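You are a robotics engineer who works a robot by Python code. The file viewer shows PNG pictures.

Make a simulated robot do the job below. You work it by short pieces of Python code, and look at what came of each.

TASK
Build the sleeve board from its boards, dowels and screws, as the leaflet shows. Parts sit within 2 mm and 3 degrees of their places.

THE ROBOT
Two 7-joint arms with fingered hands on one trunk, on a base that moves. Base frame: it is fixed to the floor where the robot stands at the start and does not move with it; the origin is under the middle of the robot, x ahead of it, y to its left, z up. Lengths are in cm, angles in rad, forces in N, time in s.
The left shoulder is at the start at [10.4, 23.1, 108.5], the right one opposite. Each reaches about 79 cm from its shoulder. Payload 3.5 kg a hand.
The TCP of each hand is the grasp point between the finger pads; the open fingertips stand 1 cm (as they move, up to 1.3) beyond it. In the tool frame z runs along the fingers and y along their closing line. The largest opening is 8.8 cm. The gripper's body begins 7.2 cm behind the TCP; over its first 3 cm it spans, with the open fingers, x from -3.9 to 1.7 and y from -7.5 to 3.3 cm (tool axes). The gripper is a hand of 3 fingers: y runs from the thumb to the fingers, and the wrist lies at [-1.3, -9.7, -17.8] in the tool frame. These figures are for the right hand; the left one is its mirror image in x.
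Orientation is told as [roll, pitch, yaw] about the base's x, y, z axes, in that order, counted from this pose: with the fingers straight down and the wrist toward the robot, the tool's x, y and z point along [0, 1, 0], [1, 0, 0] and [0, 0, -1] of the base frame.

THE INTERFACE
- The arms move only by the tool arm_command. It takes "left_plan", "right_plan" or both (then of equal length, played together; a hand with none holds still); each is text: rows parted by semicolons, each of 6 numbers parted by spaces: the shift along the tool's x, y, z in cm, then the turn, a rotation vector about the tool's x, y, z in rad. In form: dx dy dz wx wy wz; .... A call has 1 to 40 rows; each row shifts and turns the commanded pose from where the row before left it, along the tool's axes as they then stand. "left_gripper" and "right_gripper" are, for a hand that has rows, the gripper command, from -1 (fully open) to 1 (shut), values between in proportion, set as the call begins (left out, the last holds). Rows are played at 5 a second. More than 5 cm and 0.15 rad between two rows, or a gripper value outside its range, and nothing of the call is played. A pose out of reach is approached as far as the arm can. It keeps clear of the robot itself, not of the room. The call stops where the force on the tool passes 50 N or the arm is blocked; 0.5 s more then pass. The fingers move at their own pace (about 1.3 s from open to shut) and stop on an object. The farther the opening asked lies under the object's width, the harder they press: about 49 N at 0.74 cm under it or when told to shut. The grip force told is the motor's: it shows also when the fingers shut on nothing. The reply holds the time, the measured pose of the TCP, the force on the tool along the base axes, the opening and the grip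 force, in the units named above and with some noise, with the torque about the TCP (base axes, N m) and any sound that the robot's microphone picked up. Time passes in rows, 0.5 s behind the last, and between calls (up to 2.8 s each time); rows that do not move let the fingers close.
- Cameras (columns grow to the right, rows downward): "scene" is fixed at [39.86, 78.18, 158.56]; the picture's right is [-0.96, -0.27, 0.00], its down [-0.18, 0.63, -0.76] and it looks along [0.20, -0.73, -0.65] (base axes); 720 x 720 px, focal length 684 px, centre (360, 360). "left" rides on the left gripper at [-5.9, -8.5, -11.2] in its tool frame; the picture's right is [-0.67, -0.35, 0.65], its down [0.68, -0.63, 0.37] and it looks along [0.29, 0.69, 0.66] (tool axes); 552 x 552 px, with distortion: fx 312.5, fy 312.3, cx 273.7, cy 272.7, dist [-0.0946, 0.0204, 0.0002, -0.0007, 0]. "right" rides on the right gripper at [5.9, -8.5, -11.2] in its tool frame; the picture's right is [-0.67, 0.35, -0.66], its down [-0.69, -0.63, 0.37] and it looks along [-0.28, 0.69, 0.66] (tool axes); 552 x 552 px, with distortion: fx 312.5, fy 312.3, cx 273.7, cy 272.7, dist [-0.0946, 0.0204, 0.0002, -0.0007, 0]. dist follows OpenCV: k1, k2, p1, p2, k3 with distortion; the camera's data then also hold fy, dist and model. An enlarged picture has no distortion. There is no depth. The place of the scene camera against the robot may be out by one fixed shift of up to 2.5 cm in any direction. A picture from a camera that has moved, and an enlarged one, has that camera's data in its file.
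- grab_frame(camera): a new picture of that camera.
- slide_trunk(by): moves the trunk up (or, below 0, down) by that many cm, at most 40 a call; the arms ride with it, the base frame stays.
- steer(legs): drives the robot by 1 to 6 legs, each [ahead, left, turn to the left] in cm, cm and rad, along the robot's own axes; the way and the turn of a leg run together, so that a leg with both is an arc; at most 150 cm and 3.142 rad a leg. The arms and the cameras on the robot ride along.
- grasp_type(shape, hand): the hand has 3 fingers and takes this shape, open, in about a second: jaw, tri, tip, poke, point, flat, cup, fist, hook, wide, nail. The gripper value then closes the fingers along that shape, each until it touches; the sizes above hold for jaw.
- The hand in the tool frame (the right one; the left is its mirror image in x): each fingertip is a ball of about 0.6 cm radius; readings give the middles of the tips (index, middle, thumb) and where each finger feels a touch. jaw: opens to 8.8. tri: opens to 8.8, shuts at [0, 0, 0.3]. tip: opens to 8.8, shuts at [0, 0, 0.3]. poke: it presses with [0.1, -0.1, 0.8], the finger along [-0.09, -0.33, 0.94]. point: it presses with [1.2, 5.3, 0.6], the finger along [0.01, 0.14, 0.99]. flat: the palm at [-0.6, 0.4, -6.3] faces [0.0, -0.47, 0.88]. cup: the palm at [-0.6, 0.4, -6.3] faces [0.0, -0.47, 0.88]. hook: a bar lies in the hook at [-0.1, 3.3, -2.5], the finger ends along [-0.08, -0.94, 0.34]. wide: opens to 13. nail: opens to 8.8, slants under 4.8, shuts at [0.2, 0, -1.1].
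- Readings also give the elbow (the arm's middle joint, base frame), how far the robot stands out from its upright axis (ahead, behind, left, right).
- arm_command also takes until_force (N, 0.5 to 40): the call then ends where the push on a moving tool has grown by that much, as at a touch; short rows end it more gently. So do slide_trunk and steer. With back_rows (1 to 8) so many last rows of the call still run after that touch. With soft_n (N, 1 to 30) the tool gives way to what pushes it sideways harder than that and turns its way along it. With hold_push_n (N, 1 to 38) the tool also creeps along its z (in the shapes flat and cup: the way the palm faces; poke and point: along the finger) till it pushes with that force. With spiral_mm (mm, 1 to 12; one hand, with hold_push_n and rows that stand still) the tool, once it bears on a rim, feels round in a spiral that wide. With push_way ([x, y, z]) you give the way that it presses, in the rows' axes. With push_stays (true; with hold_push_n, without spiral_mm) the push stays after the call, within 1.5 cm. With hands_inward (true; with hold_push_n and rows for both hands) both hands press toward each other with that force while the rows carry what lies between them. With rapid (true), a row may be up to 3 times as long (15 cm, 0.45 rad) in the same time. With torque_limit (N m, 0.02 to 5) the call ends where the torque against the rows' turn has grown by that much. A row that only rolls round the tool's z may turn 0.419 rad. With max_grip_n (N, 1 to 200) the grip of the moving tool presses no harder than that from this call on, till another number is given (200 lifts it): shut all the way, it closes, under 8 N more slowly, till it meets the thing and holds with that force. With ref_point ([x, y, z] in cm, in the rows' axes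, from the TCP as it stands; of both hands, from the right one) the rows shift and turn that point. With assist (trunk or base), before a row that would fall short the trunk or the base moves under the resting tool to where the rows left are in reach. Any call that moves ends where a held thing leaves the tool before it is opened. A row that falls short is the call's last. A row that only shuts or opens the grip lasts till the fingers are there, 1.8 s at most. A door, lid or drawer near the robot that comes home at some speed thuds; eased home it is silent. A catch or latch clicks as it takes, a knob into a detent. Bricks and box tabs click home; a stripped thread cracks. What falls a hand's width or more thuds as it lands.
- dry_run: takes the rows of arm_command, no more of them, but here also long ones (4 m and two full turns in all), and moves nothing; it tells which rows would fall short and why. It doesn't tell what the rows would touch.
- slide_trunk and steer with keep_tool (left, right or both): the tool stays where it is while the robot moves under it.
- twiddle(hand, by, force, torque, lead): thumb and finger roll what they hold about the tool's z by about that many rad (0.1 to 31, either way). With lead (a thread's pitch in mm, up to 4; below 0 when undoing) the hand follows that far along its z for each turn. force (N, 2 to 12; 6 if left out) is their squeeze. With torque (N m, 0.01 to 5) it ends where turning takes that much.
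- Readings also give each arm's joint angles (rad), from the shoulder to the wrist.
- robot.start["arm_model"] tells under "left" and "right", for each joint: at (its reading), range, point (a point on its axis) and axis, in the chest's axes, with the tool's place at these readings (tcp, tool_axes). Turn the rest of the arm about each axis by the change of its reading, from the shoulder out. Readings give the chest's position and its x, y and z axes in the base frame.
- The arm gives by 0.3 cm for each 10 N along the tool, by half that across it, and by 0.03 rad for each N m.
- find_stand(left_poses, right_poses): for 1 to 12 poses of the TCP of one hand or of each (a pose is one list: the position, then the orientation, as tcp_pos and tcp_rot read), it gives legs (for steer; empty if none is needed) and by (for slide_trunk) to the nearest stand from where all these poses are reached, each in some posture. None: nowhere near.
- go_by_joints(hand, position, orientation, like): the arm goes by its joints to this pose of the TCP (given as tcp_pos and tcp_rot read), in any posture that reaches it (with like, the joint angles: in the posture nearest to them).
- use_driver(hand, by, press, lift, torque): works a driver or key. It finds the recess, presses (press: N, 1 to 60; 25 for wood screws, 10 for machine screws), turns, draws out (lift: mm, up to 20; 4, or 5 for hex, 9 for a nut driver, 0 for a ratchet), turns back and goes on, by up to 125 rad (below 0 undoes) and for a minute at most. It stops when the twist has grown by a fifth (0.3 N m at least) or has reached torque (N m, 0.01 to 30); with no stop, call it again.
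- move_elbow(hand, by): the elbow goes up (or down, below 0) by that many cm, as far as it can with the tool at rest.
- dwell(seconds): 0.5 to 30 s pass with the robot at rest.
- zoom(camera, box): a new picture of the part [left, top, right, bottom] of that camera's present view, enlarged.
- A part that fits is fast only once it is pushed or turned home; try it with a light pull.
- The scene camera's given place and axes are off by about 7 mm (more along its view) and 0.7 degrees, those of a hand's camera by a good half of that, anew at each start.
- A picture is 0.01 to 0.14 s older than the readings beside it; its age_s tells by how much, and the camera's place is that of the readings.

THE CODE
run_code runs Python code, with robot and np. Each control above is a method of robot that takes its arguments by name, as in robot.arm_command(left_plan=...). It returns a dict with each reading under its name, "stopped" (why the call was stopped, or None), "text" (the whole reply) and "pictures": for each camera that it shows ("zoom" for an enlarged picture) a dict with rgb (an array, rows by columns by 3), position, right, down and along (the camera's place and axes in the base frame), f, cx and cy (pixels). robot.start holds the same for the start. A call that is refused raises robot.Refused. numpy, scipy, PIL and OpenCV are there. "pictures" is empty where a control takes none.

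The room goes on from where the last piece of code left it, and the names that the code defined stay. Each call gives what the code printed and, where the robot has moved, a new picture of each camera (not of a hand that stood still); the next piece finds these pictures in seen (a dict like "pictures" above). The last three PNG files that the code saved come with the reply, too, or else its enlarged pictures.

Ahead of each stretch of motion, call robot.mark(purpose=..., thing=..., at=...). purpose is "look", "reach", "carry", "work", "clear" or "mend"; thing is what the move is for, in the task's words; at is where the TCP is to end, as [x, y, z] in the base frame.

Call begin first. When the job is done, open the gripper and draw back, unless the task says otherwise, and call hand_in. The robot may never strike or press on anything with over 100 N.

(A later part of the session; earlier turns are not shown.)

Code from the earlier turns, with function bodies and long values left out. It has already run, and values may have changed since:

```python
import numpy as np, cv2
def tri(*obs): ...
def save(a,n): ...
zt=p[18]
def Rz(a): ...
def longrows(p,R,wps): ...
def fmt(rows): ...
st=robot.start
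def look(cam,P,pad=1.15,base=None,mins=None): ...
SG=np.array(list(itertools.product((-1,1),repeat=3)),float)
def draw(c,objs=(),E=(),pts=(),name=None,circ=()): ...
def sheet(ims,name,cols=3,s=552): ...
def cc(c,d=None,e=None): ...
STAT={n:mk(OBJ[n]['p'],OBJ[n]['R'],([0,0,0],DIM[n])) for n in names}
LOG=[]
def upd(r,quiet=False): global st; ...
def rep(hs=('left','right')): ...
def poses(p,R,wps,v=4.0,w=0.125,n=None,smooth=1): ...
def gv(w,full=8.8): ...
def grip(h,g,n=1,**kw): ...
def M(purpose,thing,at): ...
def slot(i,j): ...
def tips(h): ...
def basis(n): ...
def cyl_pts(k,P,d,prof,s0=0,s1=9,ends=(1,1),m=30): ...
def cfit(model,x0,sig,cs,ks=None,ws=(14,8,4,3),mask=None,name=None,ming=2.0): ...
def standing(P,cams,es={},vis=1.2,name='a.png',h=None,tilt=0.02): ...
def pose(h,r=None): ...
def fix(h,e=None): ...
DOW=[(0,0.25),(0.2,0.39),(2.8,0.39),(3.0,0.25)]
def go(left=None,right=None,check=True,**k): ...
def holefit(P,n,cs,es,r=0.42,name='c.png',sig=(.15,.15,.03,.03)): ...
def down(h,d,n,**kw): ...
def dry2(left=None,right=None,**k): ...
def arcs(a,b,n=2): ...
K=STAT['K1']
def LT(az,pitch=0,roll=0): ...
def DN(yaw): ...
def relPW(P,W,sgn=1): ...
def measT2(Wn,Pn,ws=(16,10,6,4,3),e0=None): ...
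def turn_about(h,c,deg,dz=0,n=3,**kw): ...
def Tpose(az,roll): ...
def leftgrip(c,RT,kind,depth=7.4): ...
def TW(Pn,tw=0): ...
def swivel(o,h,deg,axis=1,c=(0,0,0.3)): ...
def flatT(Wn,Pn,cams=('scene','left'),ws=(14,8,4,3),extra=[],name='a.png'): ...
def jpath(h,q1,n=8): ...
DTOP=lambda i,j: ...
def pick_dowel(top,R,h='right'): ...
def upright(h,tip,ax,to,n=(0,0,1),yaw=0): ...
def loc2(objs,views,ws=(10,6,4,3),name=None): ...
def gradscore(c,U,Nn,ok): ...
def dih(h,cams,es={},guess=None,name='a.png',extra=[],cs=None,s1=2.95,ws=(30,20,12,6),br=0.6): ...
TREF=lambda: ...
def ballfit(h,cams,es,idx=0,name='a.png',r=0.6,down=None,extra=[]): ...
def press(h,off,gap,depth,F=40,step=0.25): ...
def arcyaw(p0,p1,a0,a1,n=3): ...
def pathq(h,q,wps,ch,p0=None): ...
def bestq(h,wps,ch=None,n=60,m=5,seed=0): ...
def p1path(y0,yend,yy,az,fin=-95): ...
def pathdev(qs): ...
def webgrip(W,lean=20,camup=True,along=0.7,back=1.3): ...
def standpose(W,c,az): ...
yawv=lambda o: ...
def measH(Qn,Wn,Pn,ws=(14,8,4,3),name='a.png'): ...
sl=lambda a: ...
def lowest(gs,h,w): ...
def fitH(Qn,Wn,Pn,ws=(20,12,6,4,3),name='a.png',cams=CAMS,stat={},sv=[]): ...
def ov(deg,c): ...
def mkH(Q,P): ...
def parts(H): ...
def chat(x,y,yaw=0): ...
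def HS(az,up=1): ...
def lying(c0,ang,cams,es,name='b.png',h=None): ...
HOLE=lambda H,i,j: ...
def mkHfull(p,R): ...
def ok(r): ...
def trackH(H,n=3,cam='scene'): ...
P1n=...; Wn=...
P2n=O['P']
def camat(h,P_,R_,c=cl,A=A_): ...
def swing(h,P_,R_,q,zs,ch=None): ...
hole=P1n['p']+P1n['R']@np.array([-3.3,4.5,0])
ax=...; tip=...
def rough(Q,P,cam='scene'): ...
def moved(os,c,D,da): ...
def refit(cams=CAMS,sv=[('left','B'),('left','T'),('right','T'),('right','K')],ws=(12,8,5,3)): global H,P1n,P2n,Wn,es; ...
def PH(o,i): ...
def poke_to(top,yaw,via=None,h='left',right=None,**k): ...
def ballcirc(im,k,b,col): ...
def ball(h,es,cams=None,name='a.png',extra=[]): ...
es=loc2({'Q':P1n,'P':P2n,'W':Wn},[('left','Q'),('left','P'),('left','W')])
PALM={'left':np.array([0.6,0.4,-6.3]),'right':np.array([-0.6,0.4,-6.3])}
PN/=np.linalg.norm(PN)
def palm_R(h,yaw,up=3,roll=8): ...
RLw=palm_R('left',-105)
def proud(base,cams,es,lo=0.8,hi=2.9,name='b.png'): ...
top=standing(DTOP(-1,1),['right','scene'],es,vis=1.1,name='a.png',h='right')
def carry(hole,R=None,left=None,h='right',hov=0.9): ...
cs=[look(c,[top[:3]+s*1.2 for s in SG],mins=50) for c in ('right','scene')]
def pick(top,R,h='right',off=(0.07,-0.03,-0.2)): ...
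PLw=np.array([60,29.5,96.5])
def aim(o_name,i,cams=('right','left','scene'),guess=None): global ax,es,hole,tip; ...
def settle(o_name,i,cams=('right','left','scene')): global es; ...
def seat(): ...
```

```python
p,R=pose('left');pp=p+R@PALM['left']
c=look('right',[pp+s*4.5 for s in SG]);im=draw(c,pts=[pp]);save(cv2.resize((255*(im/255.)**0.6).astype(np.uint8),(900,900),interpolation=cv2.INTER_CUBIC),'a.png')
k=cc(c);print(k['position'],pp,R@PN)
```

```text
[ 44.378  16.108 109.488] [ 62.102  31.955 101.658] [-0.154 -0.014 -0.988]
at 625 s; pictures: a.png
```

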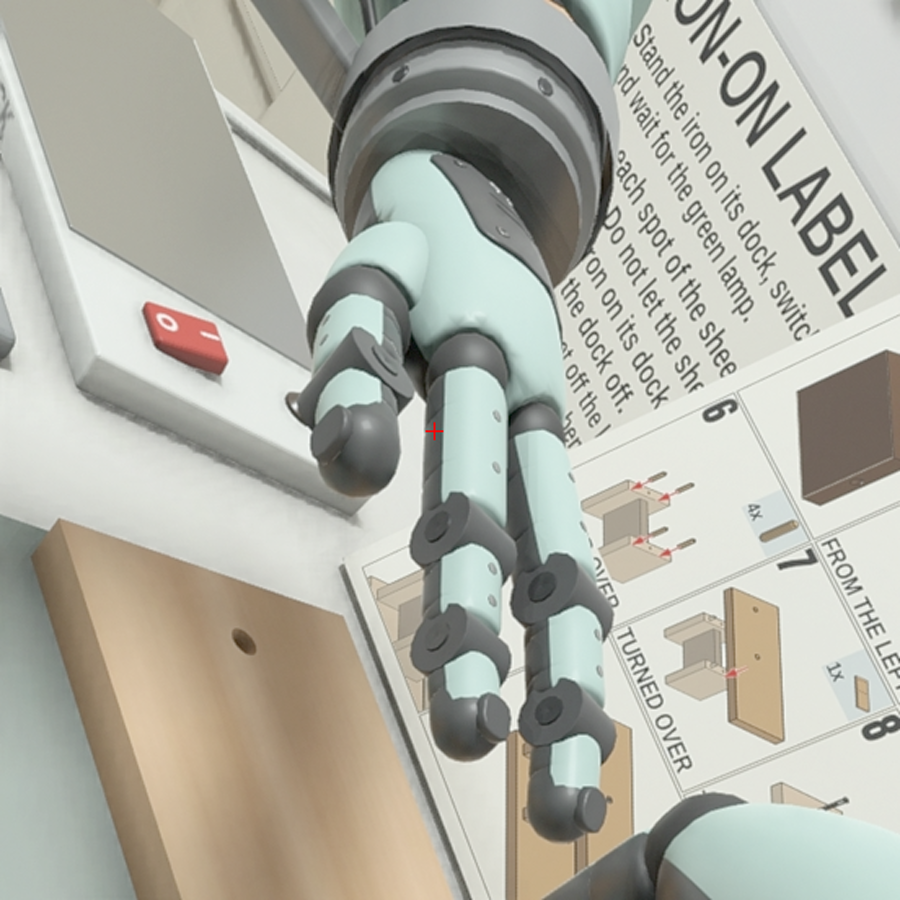

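```python
def both(left,right,dl=0,dr=0,lg=None,rg=None,still=0,v=4.0,w=0.125,quiet=False,**kw):
    t=dry2(left,right)
    if not t.startswith('every'): print(t); raise RuntimeError('dry run falls short')
    PS={h:[pose(h)]*d+poses(*pose(h),x,v=v,w=w) for h,x,d in (('left',left,dl),('right',right,dr))};n=max(map(len,PS.values()))
    for h,x,d in (('left',left,dl),('right',right,dr)):
        if len(PS[h])<n: PS[h]=[pose(h)]*d+poses(*pose(h),x,v=v,w=w,n=n-d)
        PS[h]=PS[h]+[PS[h][-1]]*(n-len(PS[h])+still)
    a={h+'_plan':fmt(longrows(*pose(h),PS[h])) for h in PS}
    if lg is not None: a['left_gripper']=lg
    if rg is not None: a['right_gripper']=rg
    r=ok(upd(robot.arm_command(**a,**kw),True))
    if not quiet: print('rows',n);rep()
    return r
def palm_pose(top,yaw,up,roll,h='left'):
    R_=palm_R(h,yaw,up,roll);return np.array(top[:3])-R_@PALM[h]+Rz(yaw+105)@np.array([-0.3,0.4,0]),R_
def palm_press(h,hgt,F=38):
    """hgt: present height of the nominal palm point over the post"""
    M('work','dowel',pose(h)[0]-[0,0,hgt-0.6]);d=hgt-0.6+1.3;n=int(np.ceil(d/0.3));r=ok(down(h,d,n,until_force=F));p,R=pose(h)
    F_=np.array(st[h+'_contact_force']);M_=np.array(st[h+'_ft_torque'])*100;pp=p+R@PALM[h];dz=pp[2]-p[2]
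    print('palm over post %.2f'%(pp[2]-zt-9),'contact at',(p[:2]+np.array([(-M_[1]+dz*F_[0])/F_[2],(M_[0]+dz*F_[1])/F_[2]])).round(2),'F',F_)
def to_block(ij,R=None):
    p,R0=pose('right');R=DN(40) if R is None else R;pre=DTOP(*ij)+[0,0,3.5];d=pre-p;d[2]=0;d/=np.linalg.norm(d)
    return [(p+[0,0,2.0],R0,1.5),(p+d*3+[0,0,2.6],R),(np.r_[(pre-d*4)[:2],pre[2]+2],R),(pre,R,2)]
Q0,W0,P0=moved([P1n,Wn,P2n],*rough(P1n,P2n))
pt,R_=palm_pose(PH(P1n,1)+[0,0,3.3],-105,6,14)
M('reach','dowel',pt)
both([(pt+[1,2.2,1.8],R_),(pt,R_,1.5)],to_block((1,1)),dl=5,rg=gv(1.6,7.9),max_grip_n=30)
palm_press('left',3.3)
```

```text
rough shift [-0.2  0.   0. ] turn -2.0
rows 14
t 629.2 stopped: None
  left [52.11, 15.4, 94.53] [-16.3 -32.8 -97.1] F [0.6, -0.4, -1.0] M [0.02, 0.0, -0.02] w 0.01 gf 0.1 elb [38.16, 45.95, 115.36] q [ 1.99  1.06 -1.98  1.5  -0.16  1.35  1.06]
  right [54.72, -16.99, 96.5] [ 0.2 -0.3 40. ] F [0.4, -0.1, 0.1] M [-0.02, 0.0, 0.0] w 1.76 gf 0.0 elb [27.99, -41.75, 103.59] q [ 1.02  1.32 -0.35  1.99  1.98 -1.57  0.61]
  | left joints allow a turn about the tool's z of: [5.061, -1.396]
  | right joints allow a turn about the tool's z of: [1.745, -1.222]
  | stops so far: 3
[52.45, 15.02, 91.62] [7.0, -2.4, 27.7] [[-0.24, 0.01, 0.66], None, None] [-0.98, 8.13, -1.95] None []
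palm over post 0.67 contact at [54.57 17.78] F [ 7.  -2.4 27.7]
at 633 s; pictures: scene, right, left, 1917_zoom.png
```

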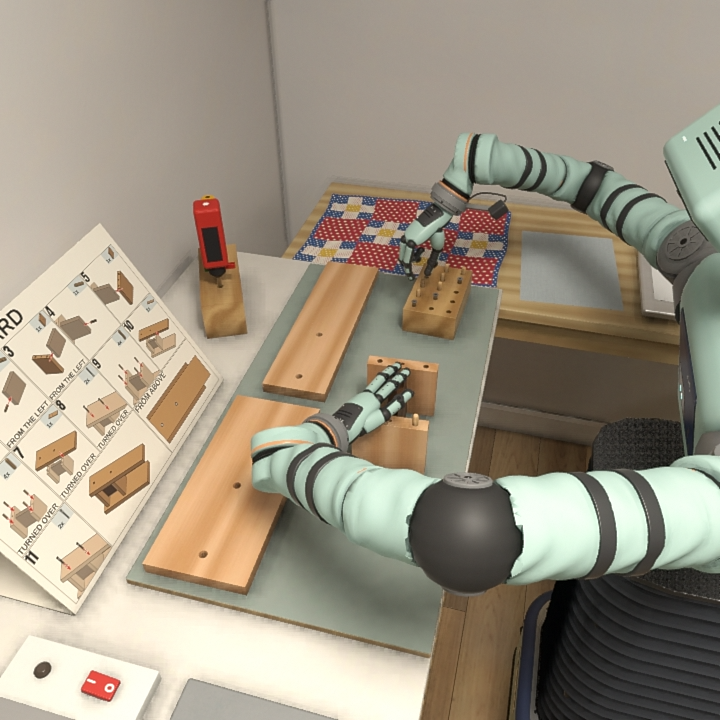

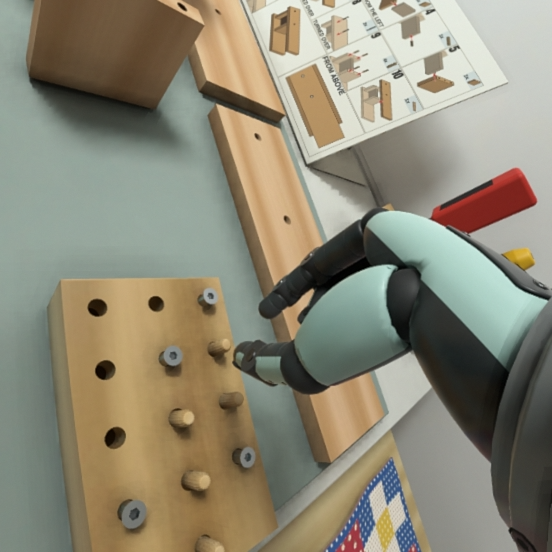

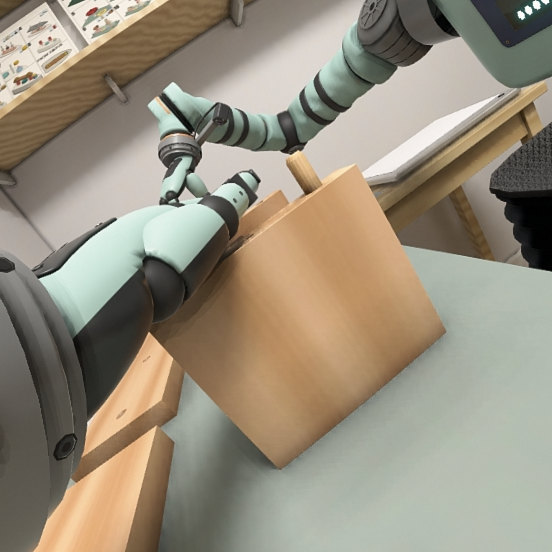

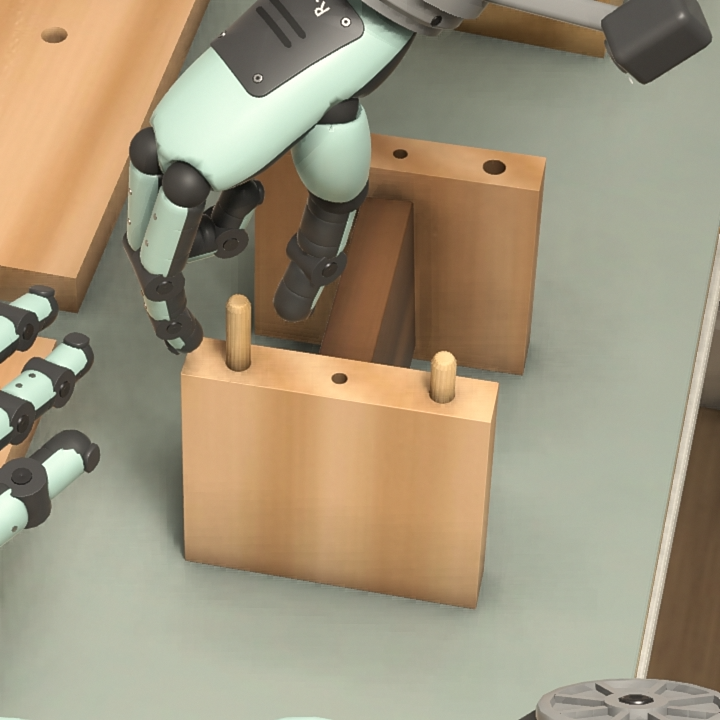

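```python
def palm_state(h='left'):
    p,R=pose(h);F_=np.array(st[h+'_contact_force']);M_=np.array(st[h+'_ft_torque'])*100;pp=p+R@PALM[h];dz=pp[2]-p[2]
    print('palm over post %.2f'%(pp[2]-zt-9),'contact at',(p[:2]+np.array([(-M_[1]+dz*F_[0])/F_[2],(M_[0]+dz*F_[1])/F_[2]])).round(2),'F',F_)
r=ok(down('left',0.9,5,until_force=12));palm_state()
c=look('left',[PH(P1n,1)+s*3 for s in SG],mins=80);save((255*(c['rgb']/255.)**0.55).astype(np.uint8),'a.png')
```

```text
[52.6, 15.18, 91.22] [0.2, -2.1, 7.8] [[-0.24, 0.01, 0.66], None, None] [-0.98, 8.13, -1.95] stopped in row 5 (left hand): the force on the tool changed by as much as was asked; the commanded pose now lies on the row's line, as far along as the tool got []
palm over post 0.37 contact at [54.4  18.23] F [ 0.2 -2.1  7.8]
at 636 s; pictures: scene, a.png
```

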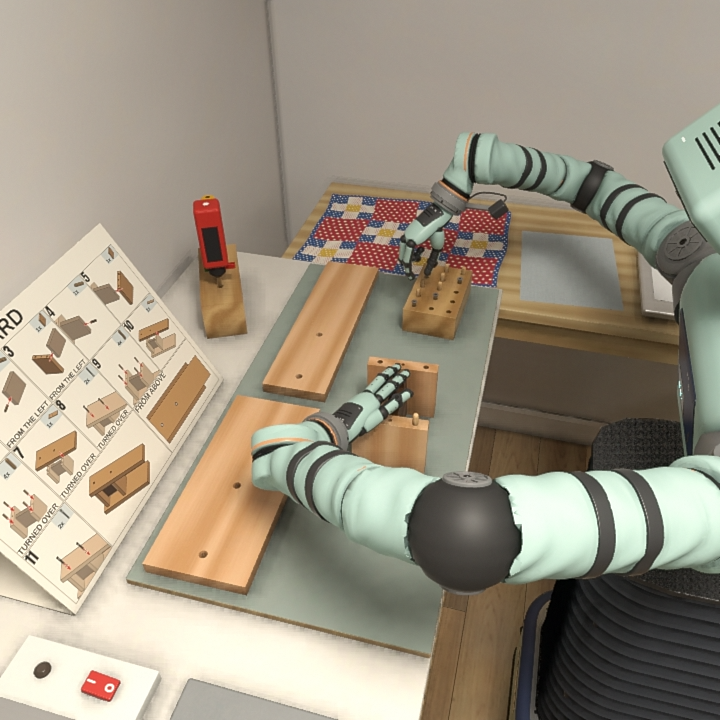

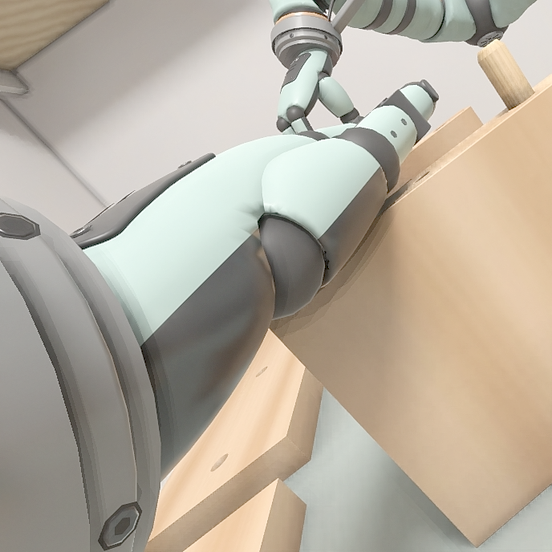

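```python
def palm_press(h,hgt,F=39):
    M('work','dowel',pose(h)[0]-[0,0,hgt-0.4]);d=hgt-0.4+2.2;n=int(np.ceil(d/0.3));r=ok(down(h,d,n,until_force=F));palm_state(h)
p,R=pose('left');pt,R_=palm_pose(PH(P1n,-1)+[0,0,2.0],-105,4,10)
M('reach','dowel',pt)
ok(go(left=[(p+[0,0,2.3],R,1.5),(pt+[0.6,0,0.7],R_,2.5),(pt,R_,1)]))
palm_press('left',2.0)
PLw=np.array([57,24.5,96.5]);RLw=palm_R('left',-100,3,8)
M('clear','dowel',PLw)
p,R=pose('left');ok(go(left=[(p+[0,0,3.0],R,2),(PLw,RLw)],still=1))
refit();proud(PH(P1n,-1),['left','scene'],es,name='b.png');proud(PH(P1n,1),['left','scene'],es,name='c.png')
```

```text
rows 7
t 637.2 stopped: None
  left [45.79, 14.98, 92.6] [-12.4 -32.4 -98.8] F [0.2, 0.5, 0.3] M [0.0, -0.01, 0.01] w 0.01 gf 0.1 elb [35.51, 49.72, 115.65] q [ 1.98  1.2  -1.96  1.84 -0.12  1.06  1.08]
  | left joints allow a turn about the tool's z of: [5.061, -1.571]
  | stops so far: 3
[46.38, 14.96, 91.11] [2.2, -2.8, 7.6] [None, None, [-1.22, -0.4, -5.93]] [-0.98, 8.13, -1.95] stopped in row 12 (left hand): the force on the tool changed by as much as was asked; the commanded pose now lies on the row's line, as far along as the tool got []
palm over post 0.37 contact at [48.22 17.69] F [ 2.2 -2.8  7.6]
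rows 9
t 643.0 stopped: None
  left [56.96, 24.84, 96.11] [ -9.8 -31.7 -95.3] F [0.8, 0.5, 0.7] M [0.02, 0.01, 0.01] w 0.01 gf 0.1 elb [36.4, 48.84, 115.33] q [ 1.95  1.17 -1.98  1.29 -0.31  1.58  0.94]
  | left joints allow a turn about the tool's z of: [1.047, -1.396]
  | stops so far: 3
rough shift [-0.2  0.7  0. ] turn 0.0
Q [51.669 17.932 91.645] d [ 0.03  -0.016  0.005] drot [-0.03  0.06  0.1 ] sd [0.006 0.023 0.025] [0.1  0.07 0.13]
W [52.03  12.518 91.663] d [ 0.031 -0.003  0.027] drot [ 0.21 -0.82  0.26] sd [0.015 0.045 0.046] [0.73 0.2  0.18]
P [52.421  6.741 91.658] d [0.056 0.006 0.024] drot [-0.02 -0.07  0.39] sd [0.007 0.019 0.017] [0.13 0.08 0.14]
 e left [ 0.135 -0.08  -0.008] [-0.8  0.6 -0.7]
 e right [0.126 0.002 0.086] [ 0.9  0.3 -1.2]
  [('s:Q', 8, 0.09), ('s:W', 5, 0.16), ('s:P', 9, 0.26), ('l:Q', 6, 0.2), ('l:W', 3, 0.2), ('l:P', 4, 0.2), ('r:Q', 0, None), ('r:W', 0, None), ('r:P', 8, 0.34), ('l:B', 4, 0.26), ('l:T', 7, 0.18), ('r:T', 5, 0.17), ('r:K', 6, 0.49)]
post spacing 11.217 axis [ 0.067 -0.998  0.001] twist Q -0.11 web -2.86 P v [-0.001  0.003  1.   ]
H [52.045 12.337 91.652] [-0.065 -0.008  3.844] Q,P along web -5.43 5.79
proud 1.34 [-0.016 -0.015] [(69, 74), (52, 74)]
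proud 1.38 [-0.005 -0.029] [(45, 74), (46, 74)]
at 643 s; pictures: scene, left, a.png, b.png, c.png
```

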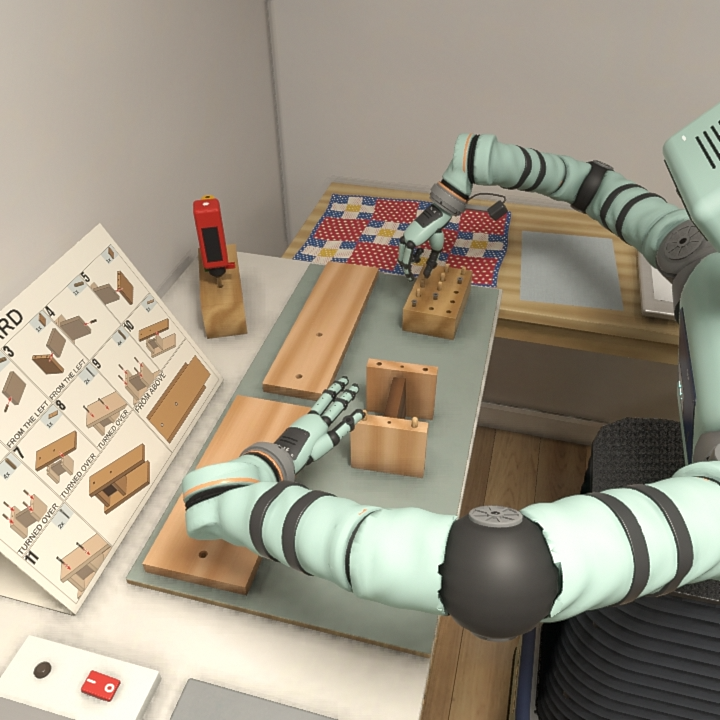

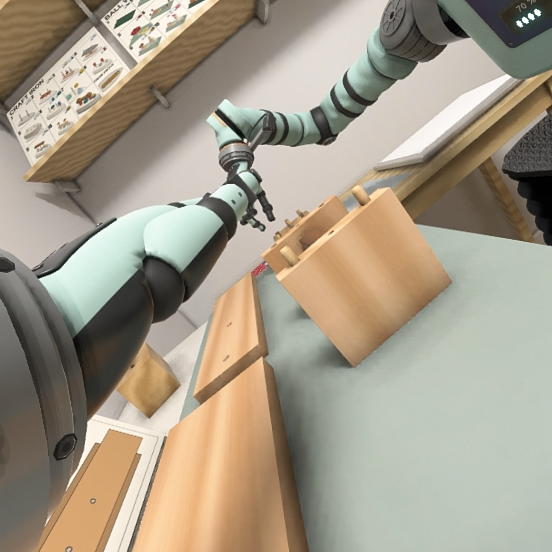

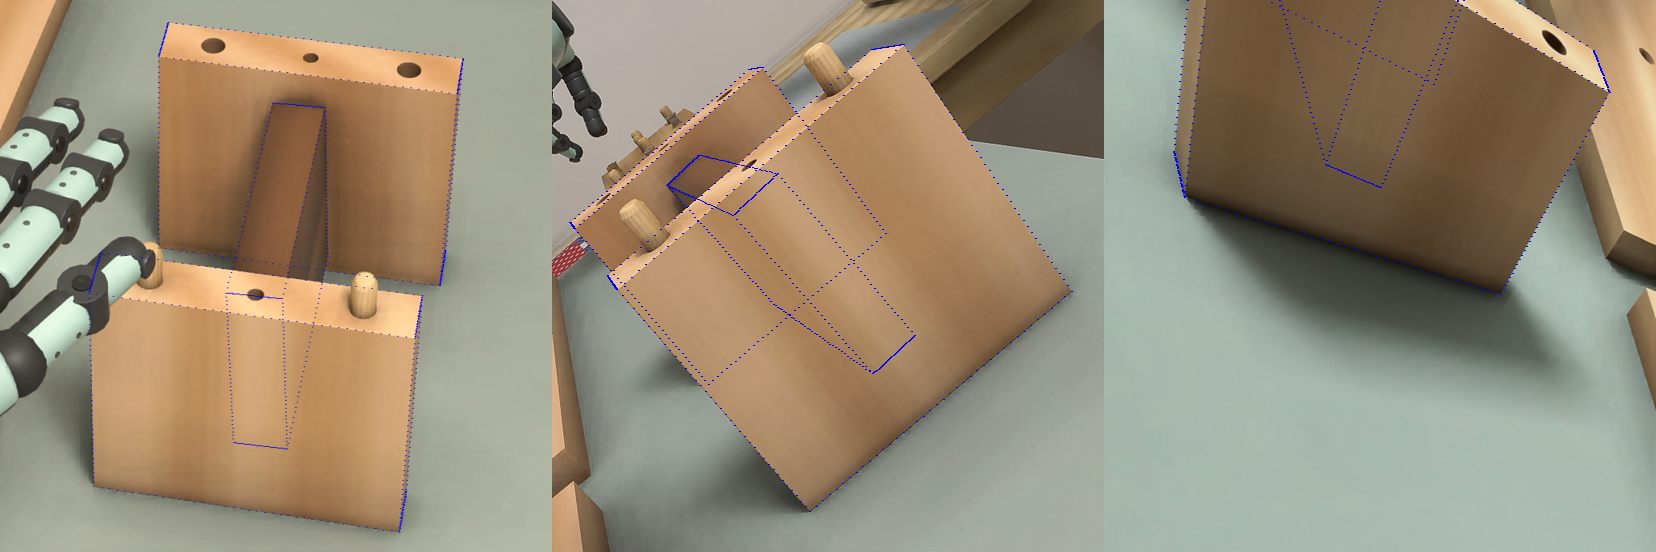

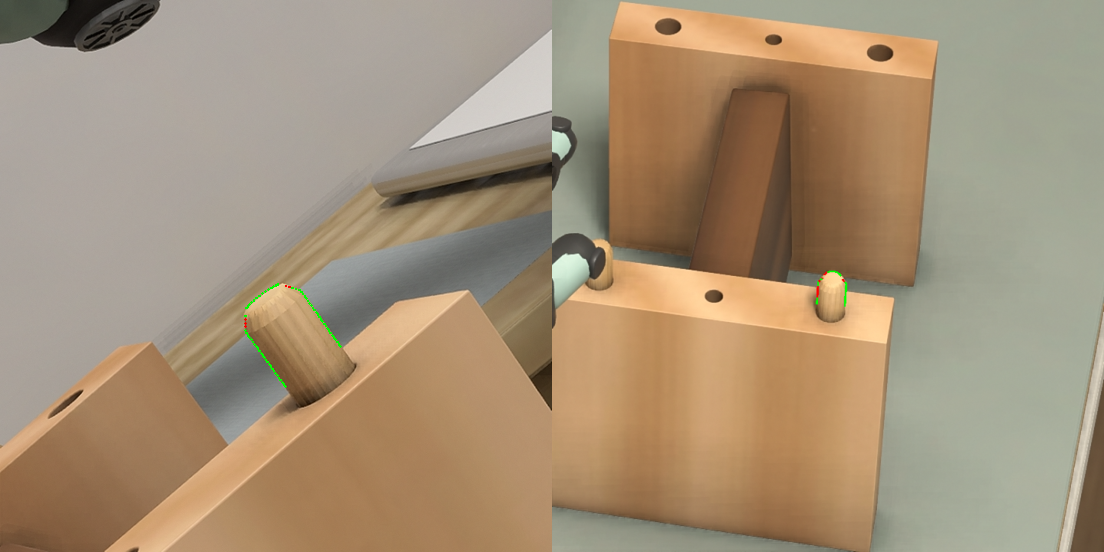

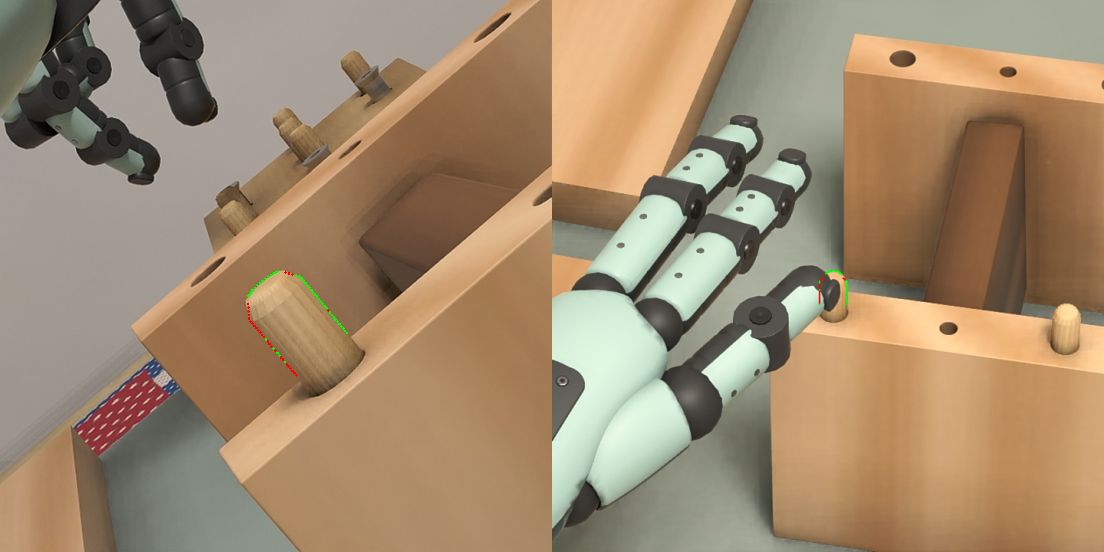

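```python
M('reach','dowel',PH(P1n,1)+[0,0,2])
print(tips('left'),pose('left')[0])
```

```text
[[ 55.793  19.108 102.163]
 [ 57.409  17.977 101.99 ]
 [ 54.155  23.43  102.357]] [56.96 24.84 96.11]
at 643 s; pictures: none, as the robot has not moved
```

```python
r=upd(robot.grasp_type(shape='poke',hand='left'),True);print(st['left_fingertips'])
es=loc2({'K':K,'T':STAT['T'],'P':P2n},[('right','K'),('right','T'),('right','P')]);fix('right',es['right'])
top=standing(DTOP(1,1),['right','scene'],es,vis=1.1,name='c.png',h='right');print(top[:3]-DTOP(1,1))
assert np.linalg.norm(top[:3]-DTOP(1,1))<0.3
pick(top,DN(40))
carry(PH(P2n,1))
refit();aim('P',1)
```

```text
[[-0.09, 0.51, 0.44], [0.81, -0.3, -3.5], [-0.95, 0.11, -3.31]]
 e right [0.131 0.008 0.075] [ 1.1  0.2 -1.3]
  [('r:K', 6, 0.5), ('r:T', 5, 0.21), ('r:P', 8, 0.36)]
est right [ 54.788 -16.933  96.432] [ 0.02 -0.38 40.04] read [54.69, -16.84, 96.52]
dowel top [ 54.849 -17.219  93.166  -0.142  -0.003] [(55, 74), (49, 74)]
[ 0.097 -0.099  0.005]
t 647.6 stopped: None
  right [54.82, -17.21, 93.1] [ 0.3  0.2 40. ] F [1.4, -0.2, 0.3] M [-0.03, 0.0, -0.02] w 0.0 gf 2.7 elb [27.31, -42.22, 101.44] q [ 0.93  1.29 -0.35  2.    1.9  -1.51  0.56]
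  | right_touch: [[0.17, 0.4, 0.4], -, [0.11, -0.47, 0.29]]
  | right joints allow a turn about the tool's z of: [1.571, -1.396]
  | stops so far: 3
  tips [[0.07, 0.5, 0.41], [-0.69, -0.34, -4.55], [0.01, -0.95, 0.26]]
Traceback (most recent call last):
  File "code221", line 5, in <module>
    pick(top,DN(40))
    ~~~~^^^^^^^^^^^^
  File "code214", line 6, in pick
    if st[h+'_grip_width']<0.15: raise RuntimeError('no dowel')
                                 ^^^^^^^^^^^^^^^^^^^^^^^^^^^^^^
RuntimeError: no dowel
at 648 s; pictures: scene, right, c.png
```

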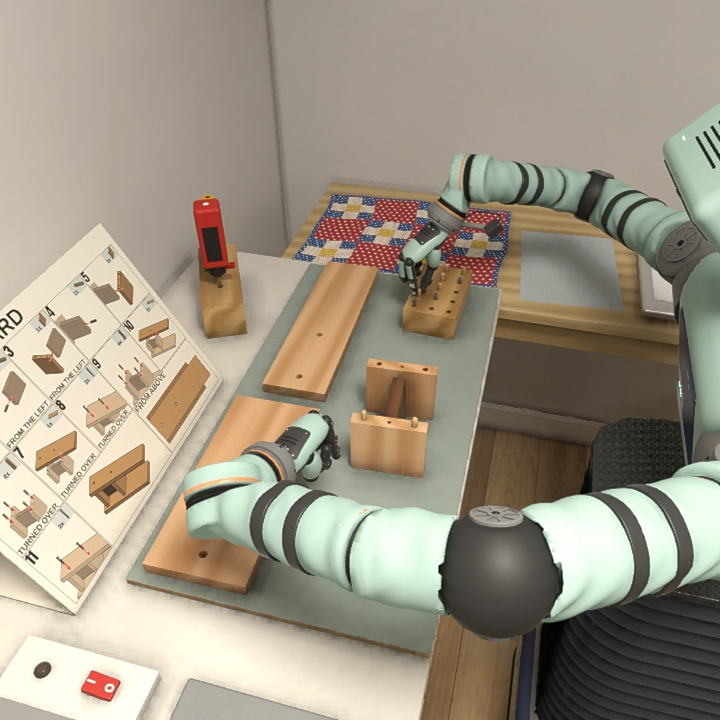

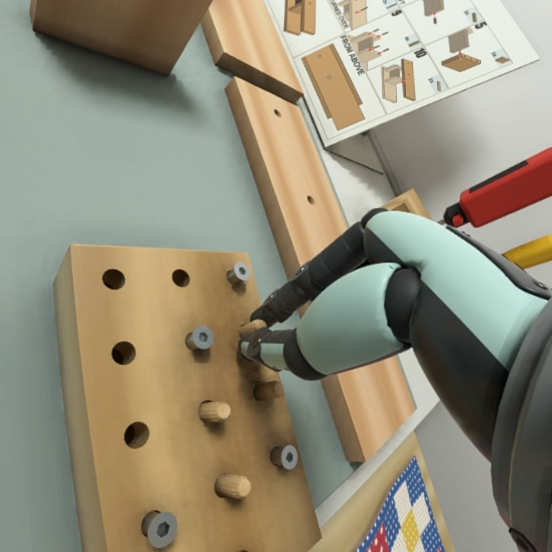

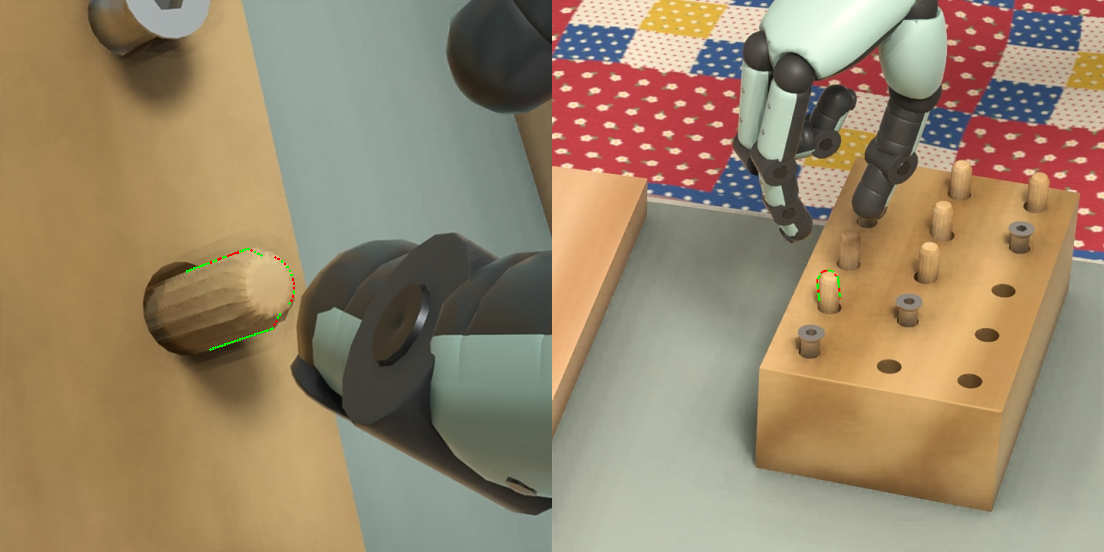

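```python
def pick(top,R,h='right',off=(0.07,-0.03,-0.2)):
    tcp=np.array(top[:3])-R@np.array(off);M('reach','dowel',tcp)
    r=ok(go(**{h:[(tcp+[0,0,0.9],R,1.3),(tcp,R,0.5)]},smooth=0,until_force=3,check=False,quiet=True))
    if r['stopped']: raise RuntimeError(r['stopped'])
    r=grip(h,1.0,n=3,max_grip_n=5);t=st[h+'_touch']
    if not(t[0] and t[2] and t[0][1]-t[2][1]>0.5): raise RuntimeError('no dowel')
carry(PH(P2n,1))
refit();aim('P',1)
```

```text
rows 14
t 649.1 stopped: stopped in row 5 (right hand): the held thing left the tool; the commanded pose is now the measured one
  right [54.91, -16.76, 95.88] [ 0.4  0.2 40. ] F [0.0, -0.1, 0.8] M [0.0, 0.01, -0.03] w 0.0 gf 3.8 elb [28.07, -42.03, 103.58] q [ 1.03  1.31 -0.38  1.99  1.96 -1.55  0.61]
  | right joints allow a turn about the tool's z of: [1.745, -1.222]
  | stops so far: 3
  | stopped in row 5 (right hand): the held thing left the tool; the commanded pose is now the measured one
rough shift [0. 0. 0.] turn 0.0
Q [51.669 17.894 91.641] d [ 0.    -0.038 -0.004] drot [ 0.02 -0.01  0.01] sd [0.007 0.024 0.026] [0.1  0.07 0.13]
W [52.032 12.51  91.647] d [ 0.002 -0.008 -0.016] drot [-0.12 -1.02  0.01] sd [0.015 0.047 0.046] [0.73 0.2  0.19]
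P [52.414  6.779 91.666] d [-0.007  0.038  0.008] drot [ 0.01  0.   -0.02] sd [0.007 0.02  0.018] [0.13 0.08 0.14]
 e left [ 0.124 -0.059 -0.008] [ 0.1  1.  -1.1]
 e right [0.084 0.005 0.125] [ 1.8  0.9 -0.3]
  [('s:Q', 9, 0.14), ('s:W', 5, 0.34), ('s:P', 9, 0.28), ('l:Q', 6, 0.21), ('l:W', 4, 0.29), ('l:P', 4, 0.21), ('r:Q', 0, None), ('r:W', 0, None), ('r:P', 8, 0.28), ('l:B', 4, 0.21), ('l:T', 2, 0.34), ('r:T', 5, 0.32), ('r:K', 6, 0.68)]
post spacing 11.141 axis [ 0.067 -0.998  0.002] twist Q -0.09 web -1.84 P v [-0.001  0.003  1.   ]
H [52.042 12.337 91.654] [-0.127 -0.015  3.832] Q,P along web -5.4 5.74
est right [ 54.923 -16.587  95.826] [ 0.34  0.16 40.05] read [54.91, -16.76, 95.88]
dowel tip [ 54.308 -17.313  93.203] axis [0.414 0.232 0.88 ] [(11, 108), (17, 108), (23, 108)] in tool [-0.176 -0.93   2.624] [-0.084  0.464 -0.882]
hole [55.699  7.018 96.166  0.397] [(48, 48), (48, 48)]
off [ -1.392 -24.333  -2.966] [ -1.391 -24.331  -2.963]
at 651 s; pictures: scene, right, a.png, b.png
```

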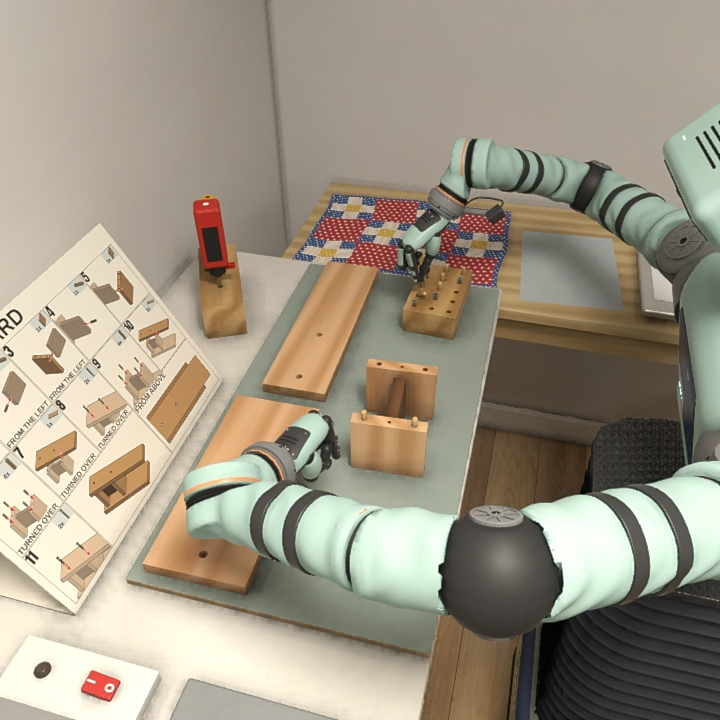

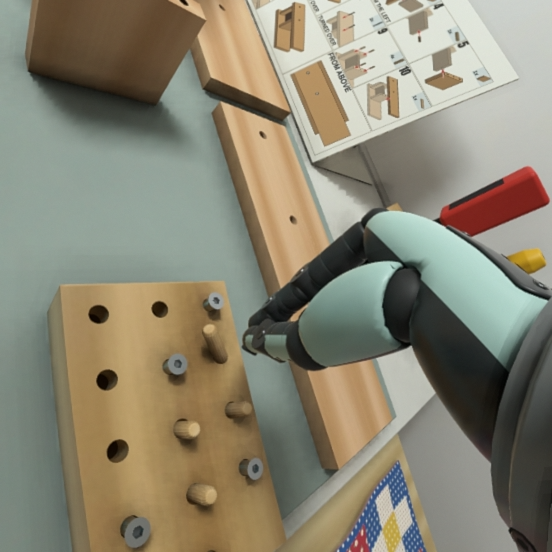

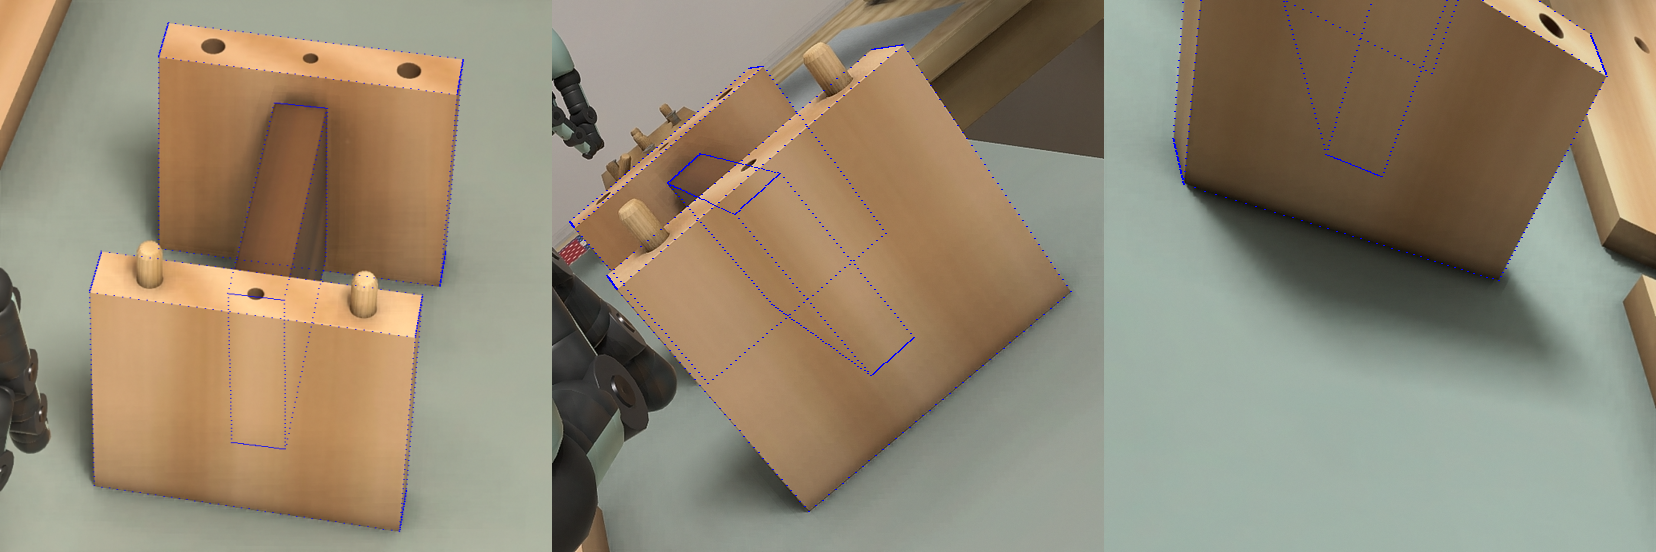

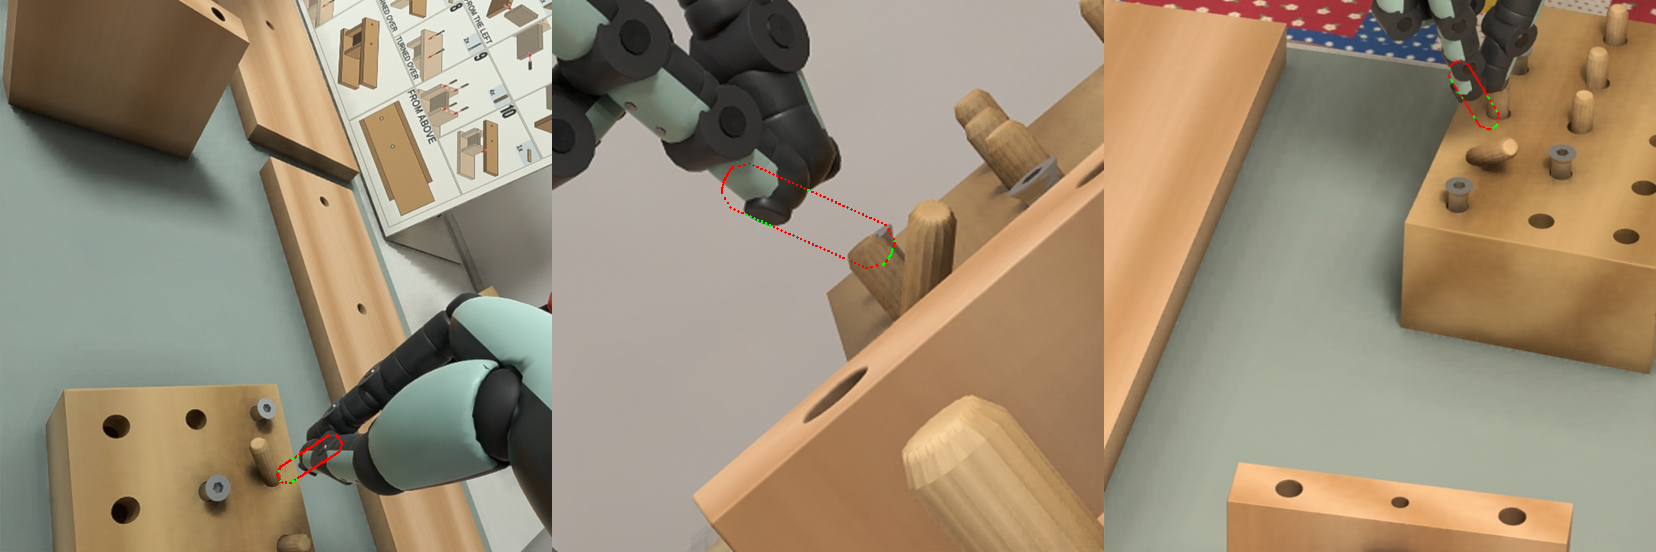

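```python
M('mend','dowel',pose('right')[0])
grip('right',gv(1.8,7.9),n=1,max_grip_n=30)
es=loc2({'K':K,'T':STAT['T'],'P':P2n,'Q':P1n},[('right','K'),('right','T'),('right','P'),('left','P'),('left','Q'),('left','T')]);fix('right',es['right'])
s0=slot(1,1);cs=[look(c,[s0+[-0.5,0.5,0.7]+s*1.6 for s in SG],mins=50) for c in ('right','scene','left')];sheet([draw(c,pts=[s0]) for c in cs],'a.png');print(s0,[c['rgb'].shape for c in cs])
```

```text
t 651.9 stopped: None
  right [54.76, -16.64, 95.74] [ 0.3  0.2 39.9] F [-0.5, 0.9, -0.1] M [-0.02, 0.01, 0.01] w 1.8 gf 0.1 elb [28.07, -42.03, 103.58] q [ 1.03  1.31 -0.39  1.99  1.96 -1.55  0.61]
  | right joints allow a turn about the tool's z of: [1.745, -1.222]
  | stops so far: 3
  tips [[0.02, 1.61, 0.45], [-0.74, -0.4, -3.84], [-0.05, -1.76, 0.25]]
 e left [ 0.133 -0.067 -0.015] [ 0.2  0.5 -0.9]
 e right [0.083 0.018 0.127] [ 2.2  1.  -0.1]
  [('r:K', 6, 0.63), ('r:T', 5, 0.28), ('r:P', 8, 0.26), ('l:P', 4, 0.27), ('l:Q', 6, 0.2), ('l:T', 2, 0.32)]
est right [ 54.923 -16.592  95.819] [ 0.35  0.14 40.05] read [54.76, -16.64, 95.74]
[ 54.752 -17.119  91.771] [(552, 552, 3), (720, 720, 3), (552, 552, 3)]
at 652 s; pictures: scene, right, a.png
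```

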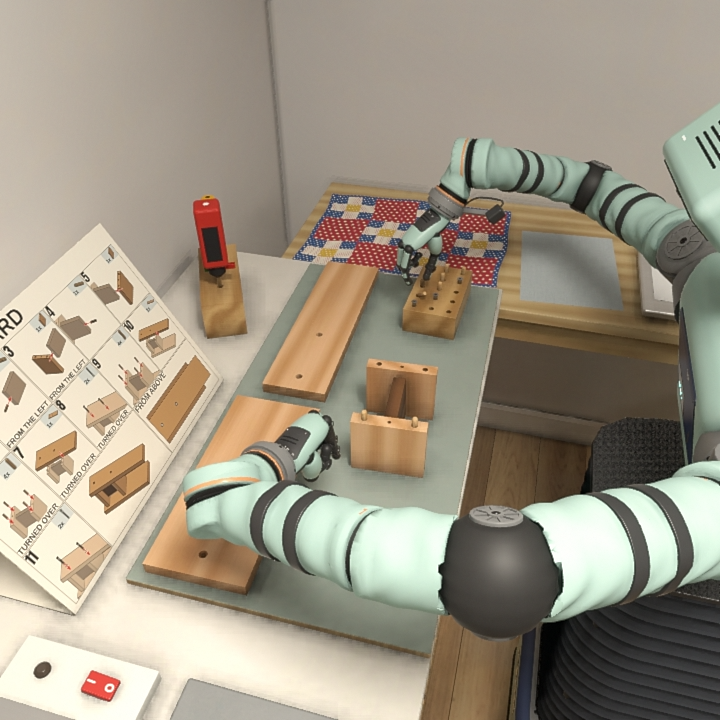

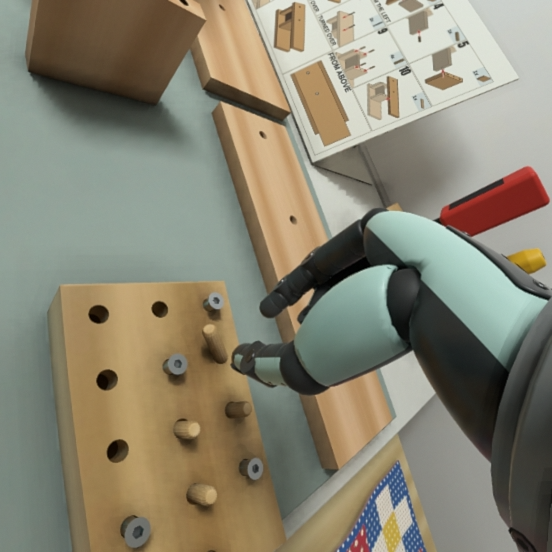

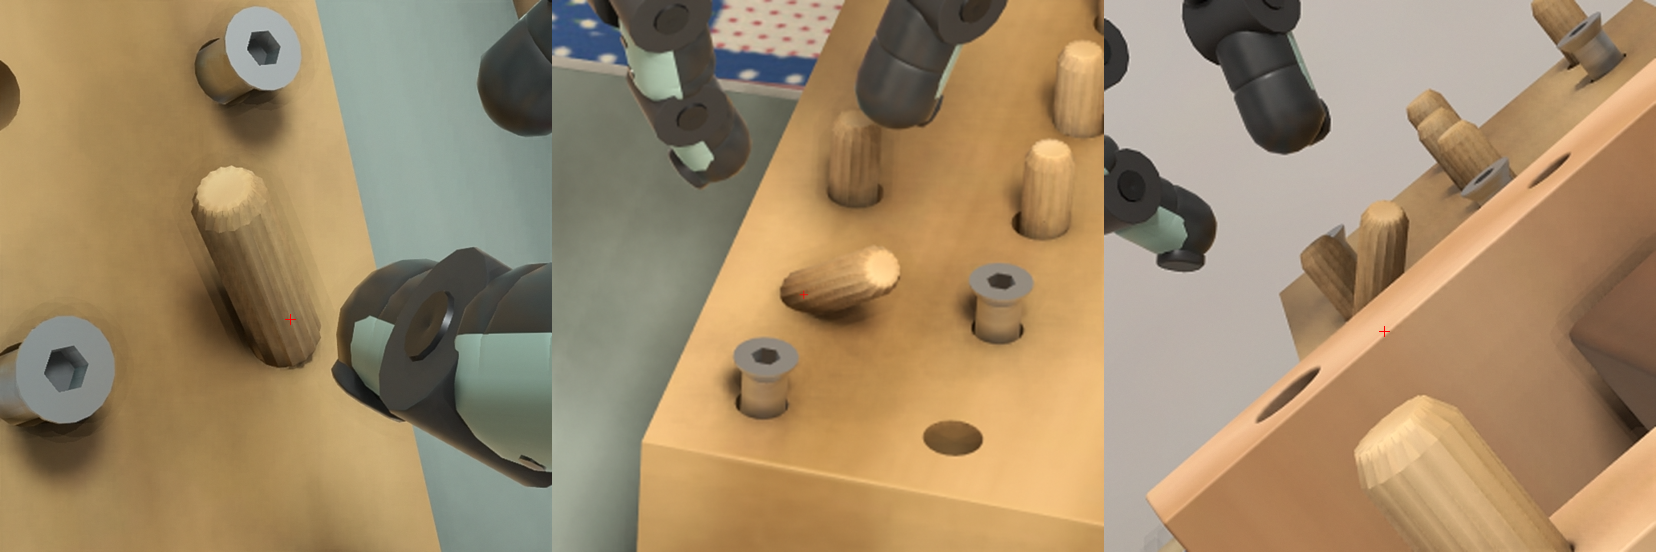

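```python
ks=[cc(c,None,es.get(c['cam'])) for c in cs]
t1,e1=tri((ks[0],227,187),(ks[1],(881-552)*720/552,270*720/552),(ks[2],1384-1104,211));print(t1,e1)
d0=(s0+[0.1,-0.1,-0.1])-t1;d0/=np.linalg.norm(d0);u,v,_=basis(d0)
x,info,ims=cfit(lambda k,x:cyl_pts(k,x[:3],d0+x[3]*u+x[4]*v,DOW,0.05,2.0,(1,0),m=40),np.r_[t1,0,0],[.2,.2,.2,.15,.15],cs,ks,ws=(20,12,8,4,3),name='a.png')
lt=x[:3];ldn=d0+x[3]*u+x[4]*v;ldn/=np.linalg.norm(ldn);print(lt,ldn,info,'tilt',np.degrees(np.arccos(-ldn[2])),'lean az',np.degrees(np.arctan2(-ldn[1],-ldn[0])),'foot',lt+3*ldn)
for ij in ((1,2),(0,1),(0,0),(1,0)): print(ij,slot(*ij))
```

```text
[ 53.367 -15.704  93.487] [0.047, 0.042, 0.021]
[ 53.325 -15.616  93.52 ] [ 0.533 -0.551 -0.643] [(61, 94), (67, 94), (75, 94)] tilt 50.006369622732414 lean az 134.0343141041051 foot [ 54.922 -17.269  91.592]
(1, 2) [ 54.903 -14.123  91.771]
(0, 1) [ 51.756 -16.969  91.771]
(0, 0) [ 51.605 -19.965  91.771]
(1, 0) [ 54.602 -20.116  91.771]
at 652 s; pictures: a.png
```

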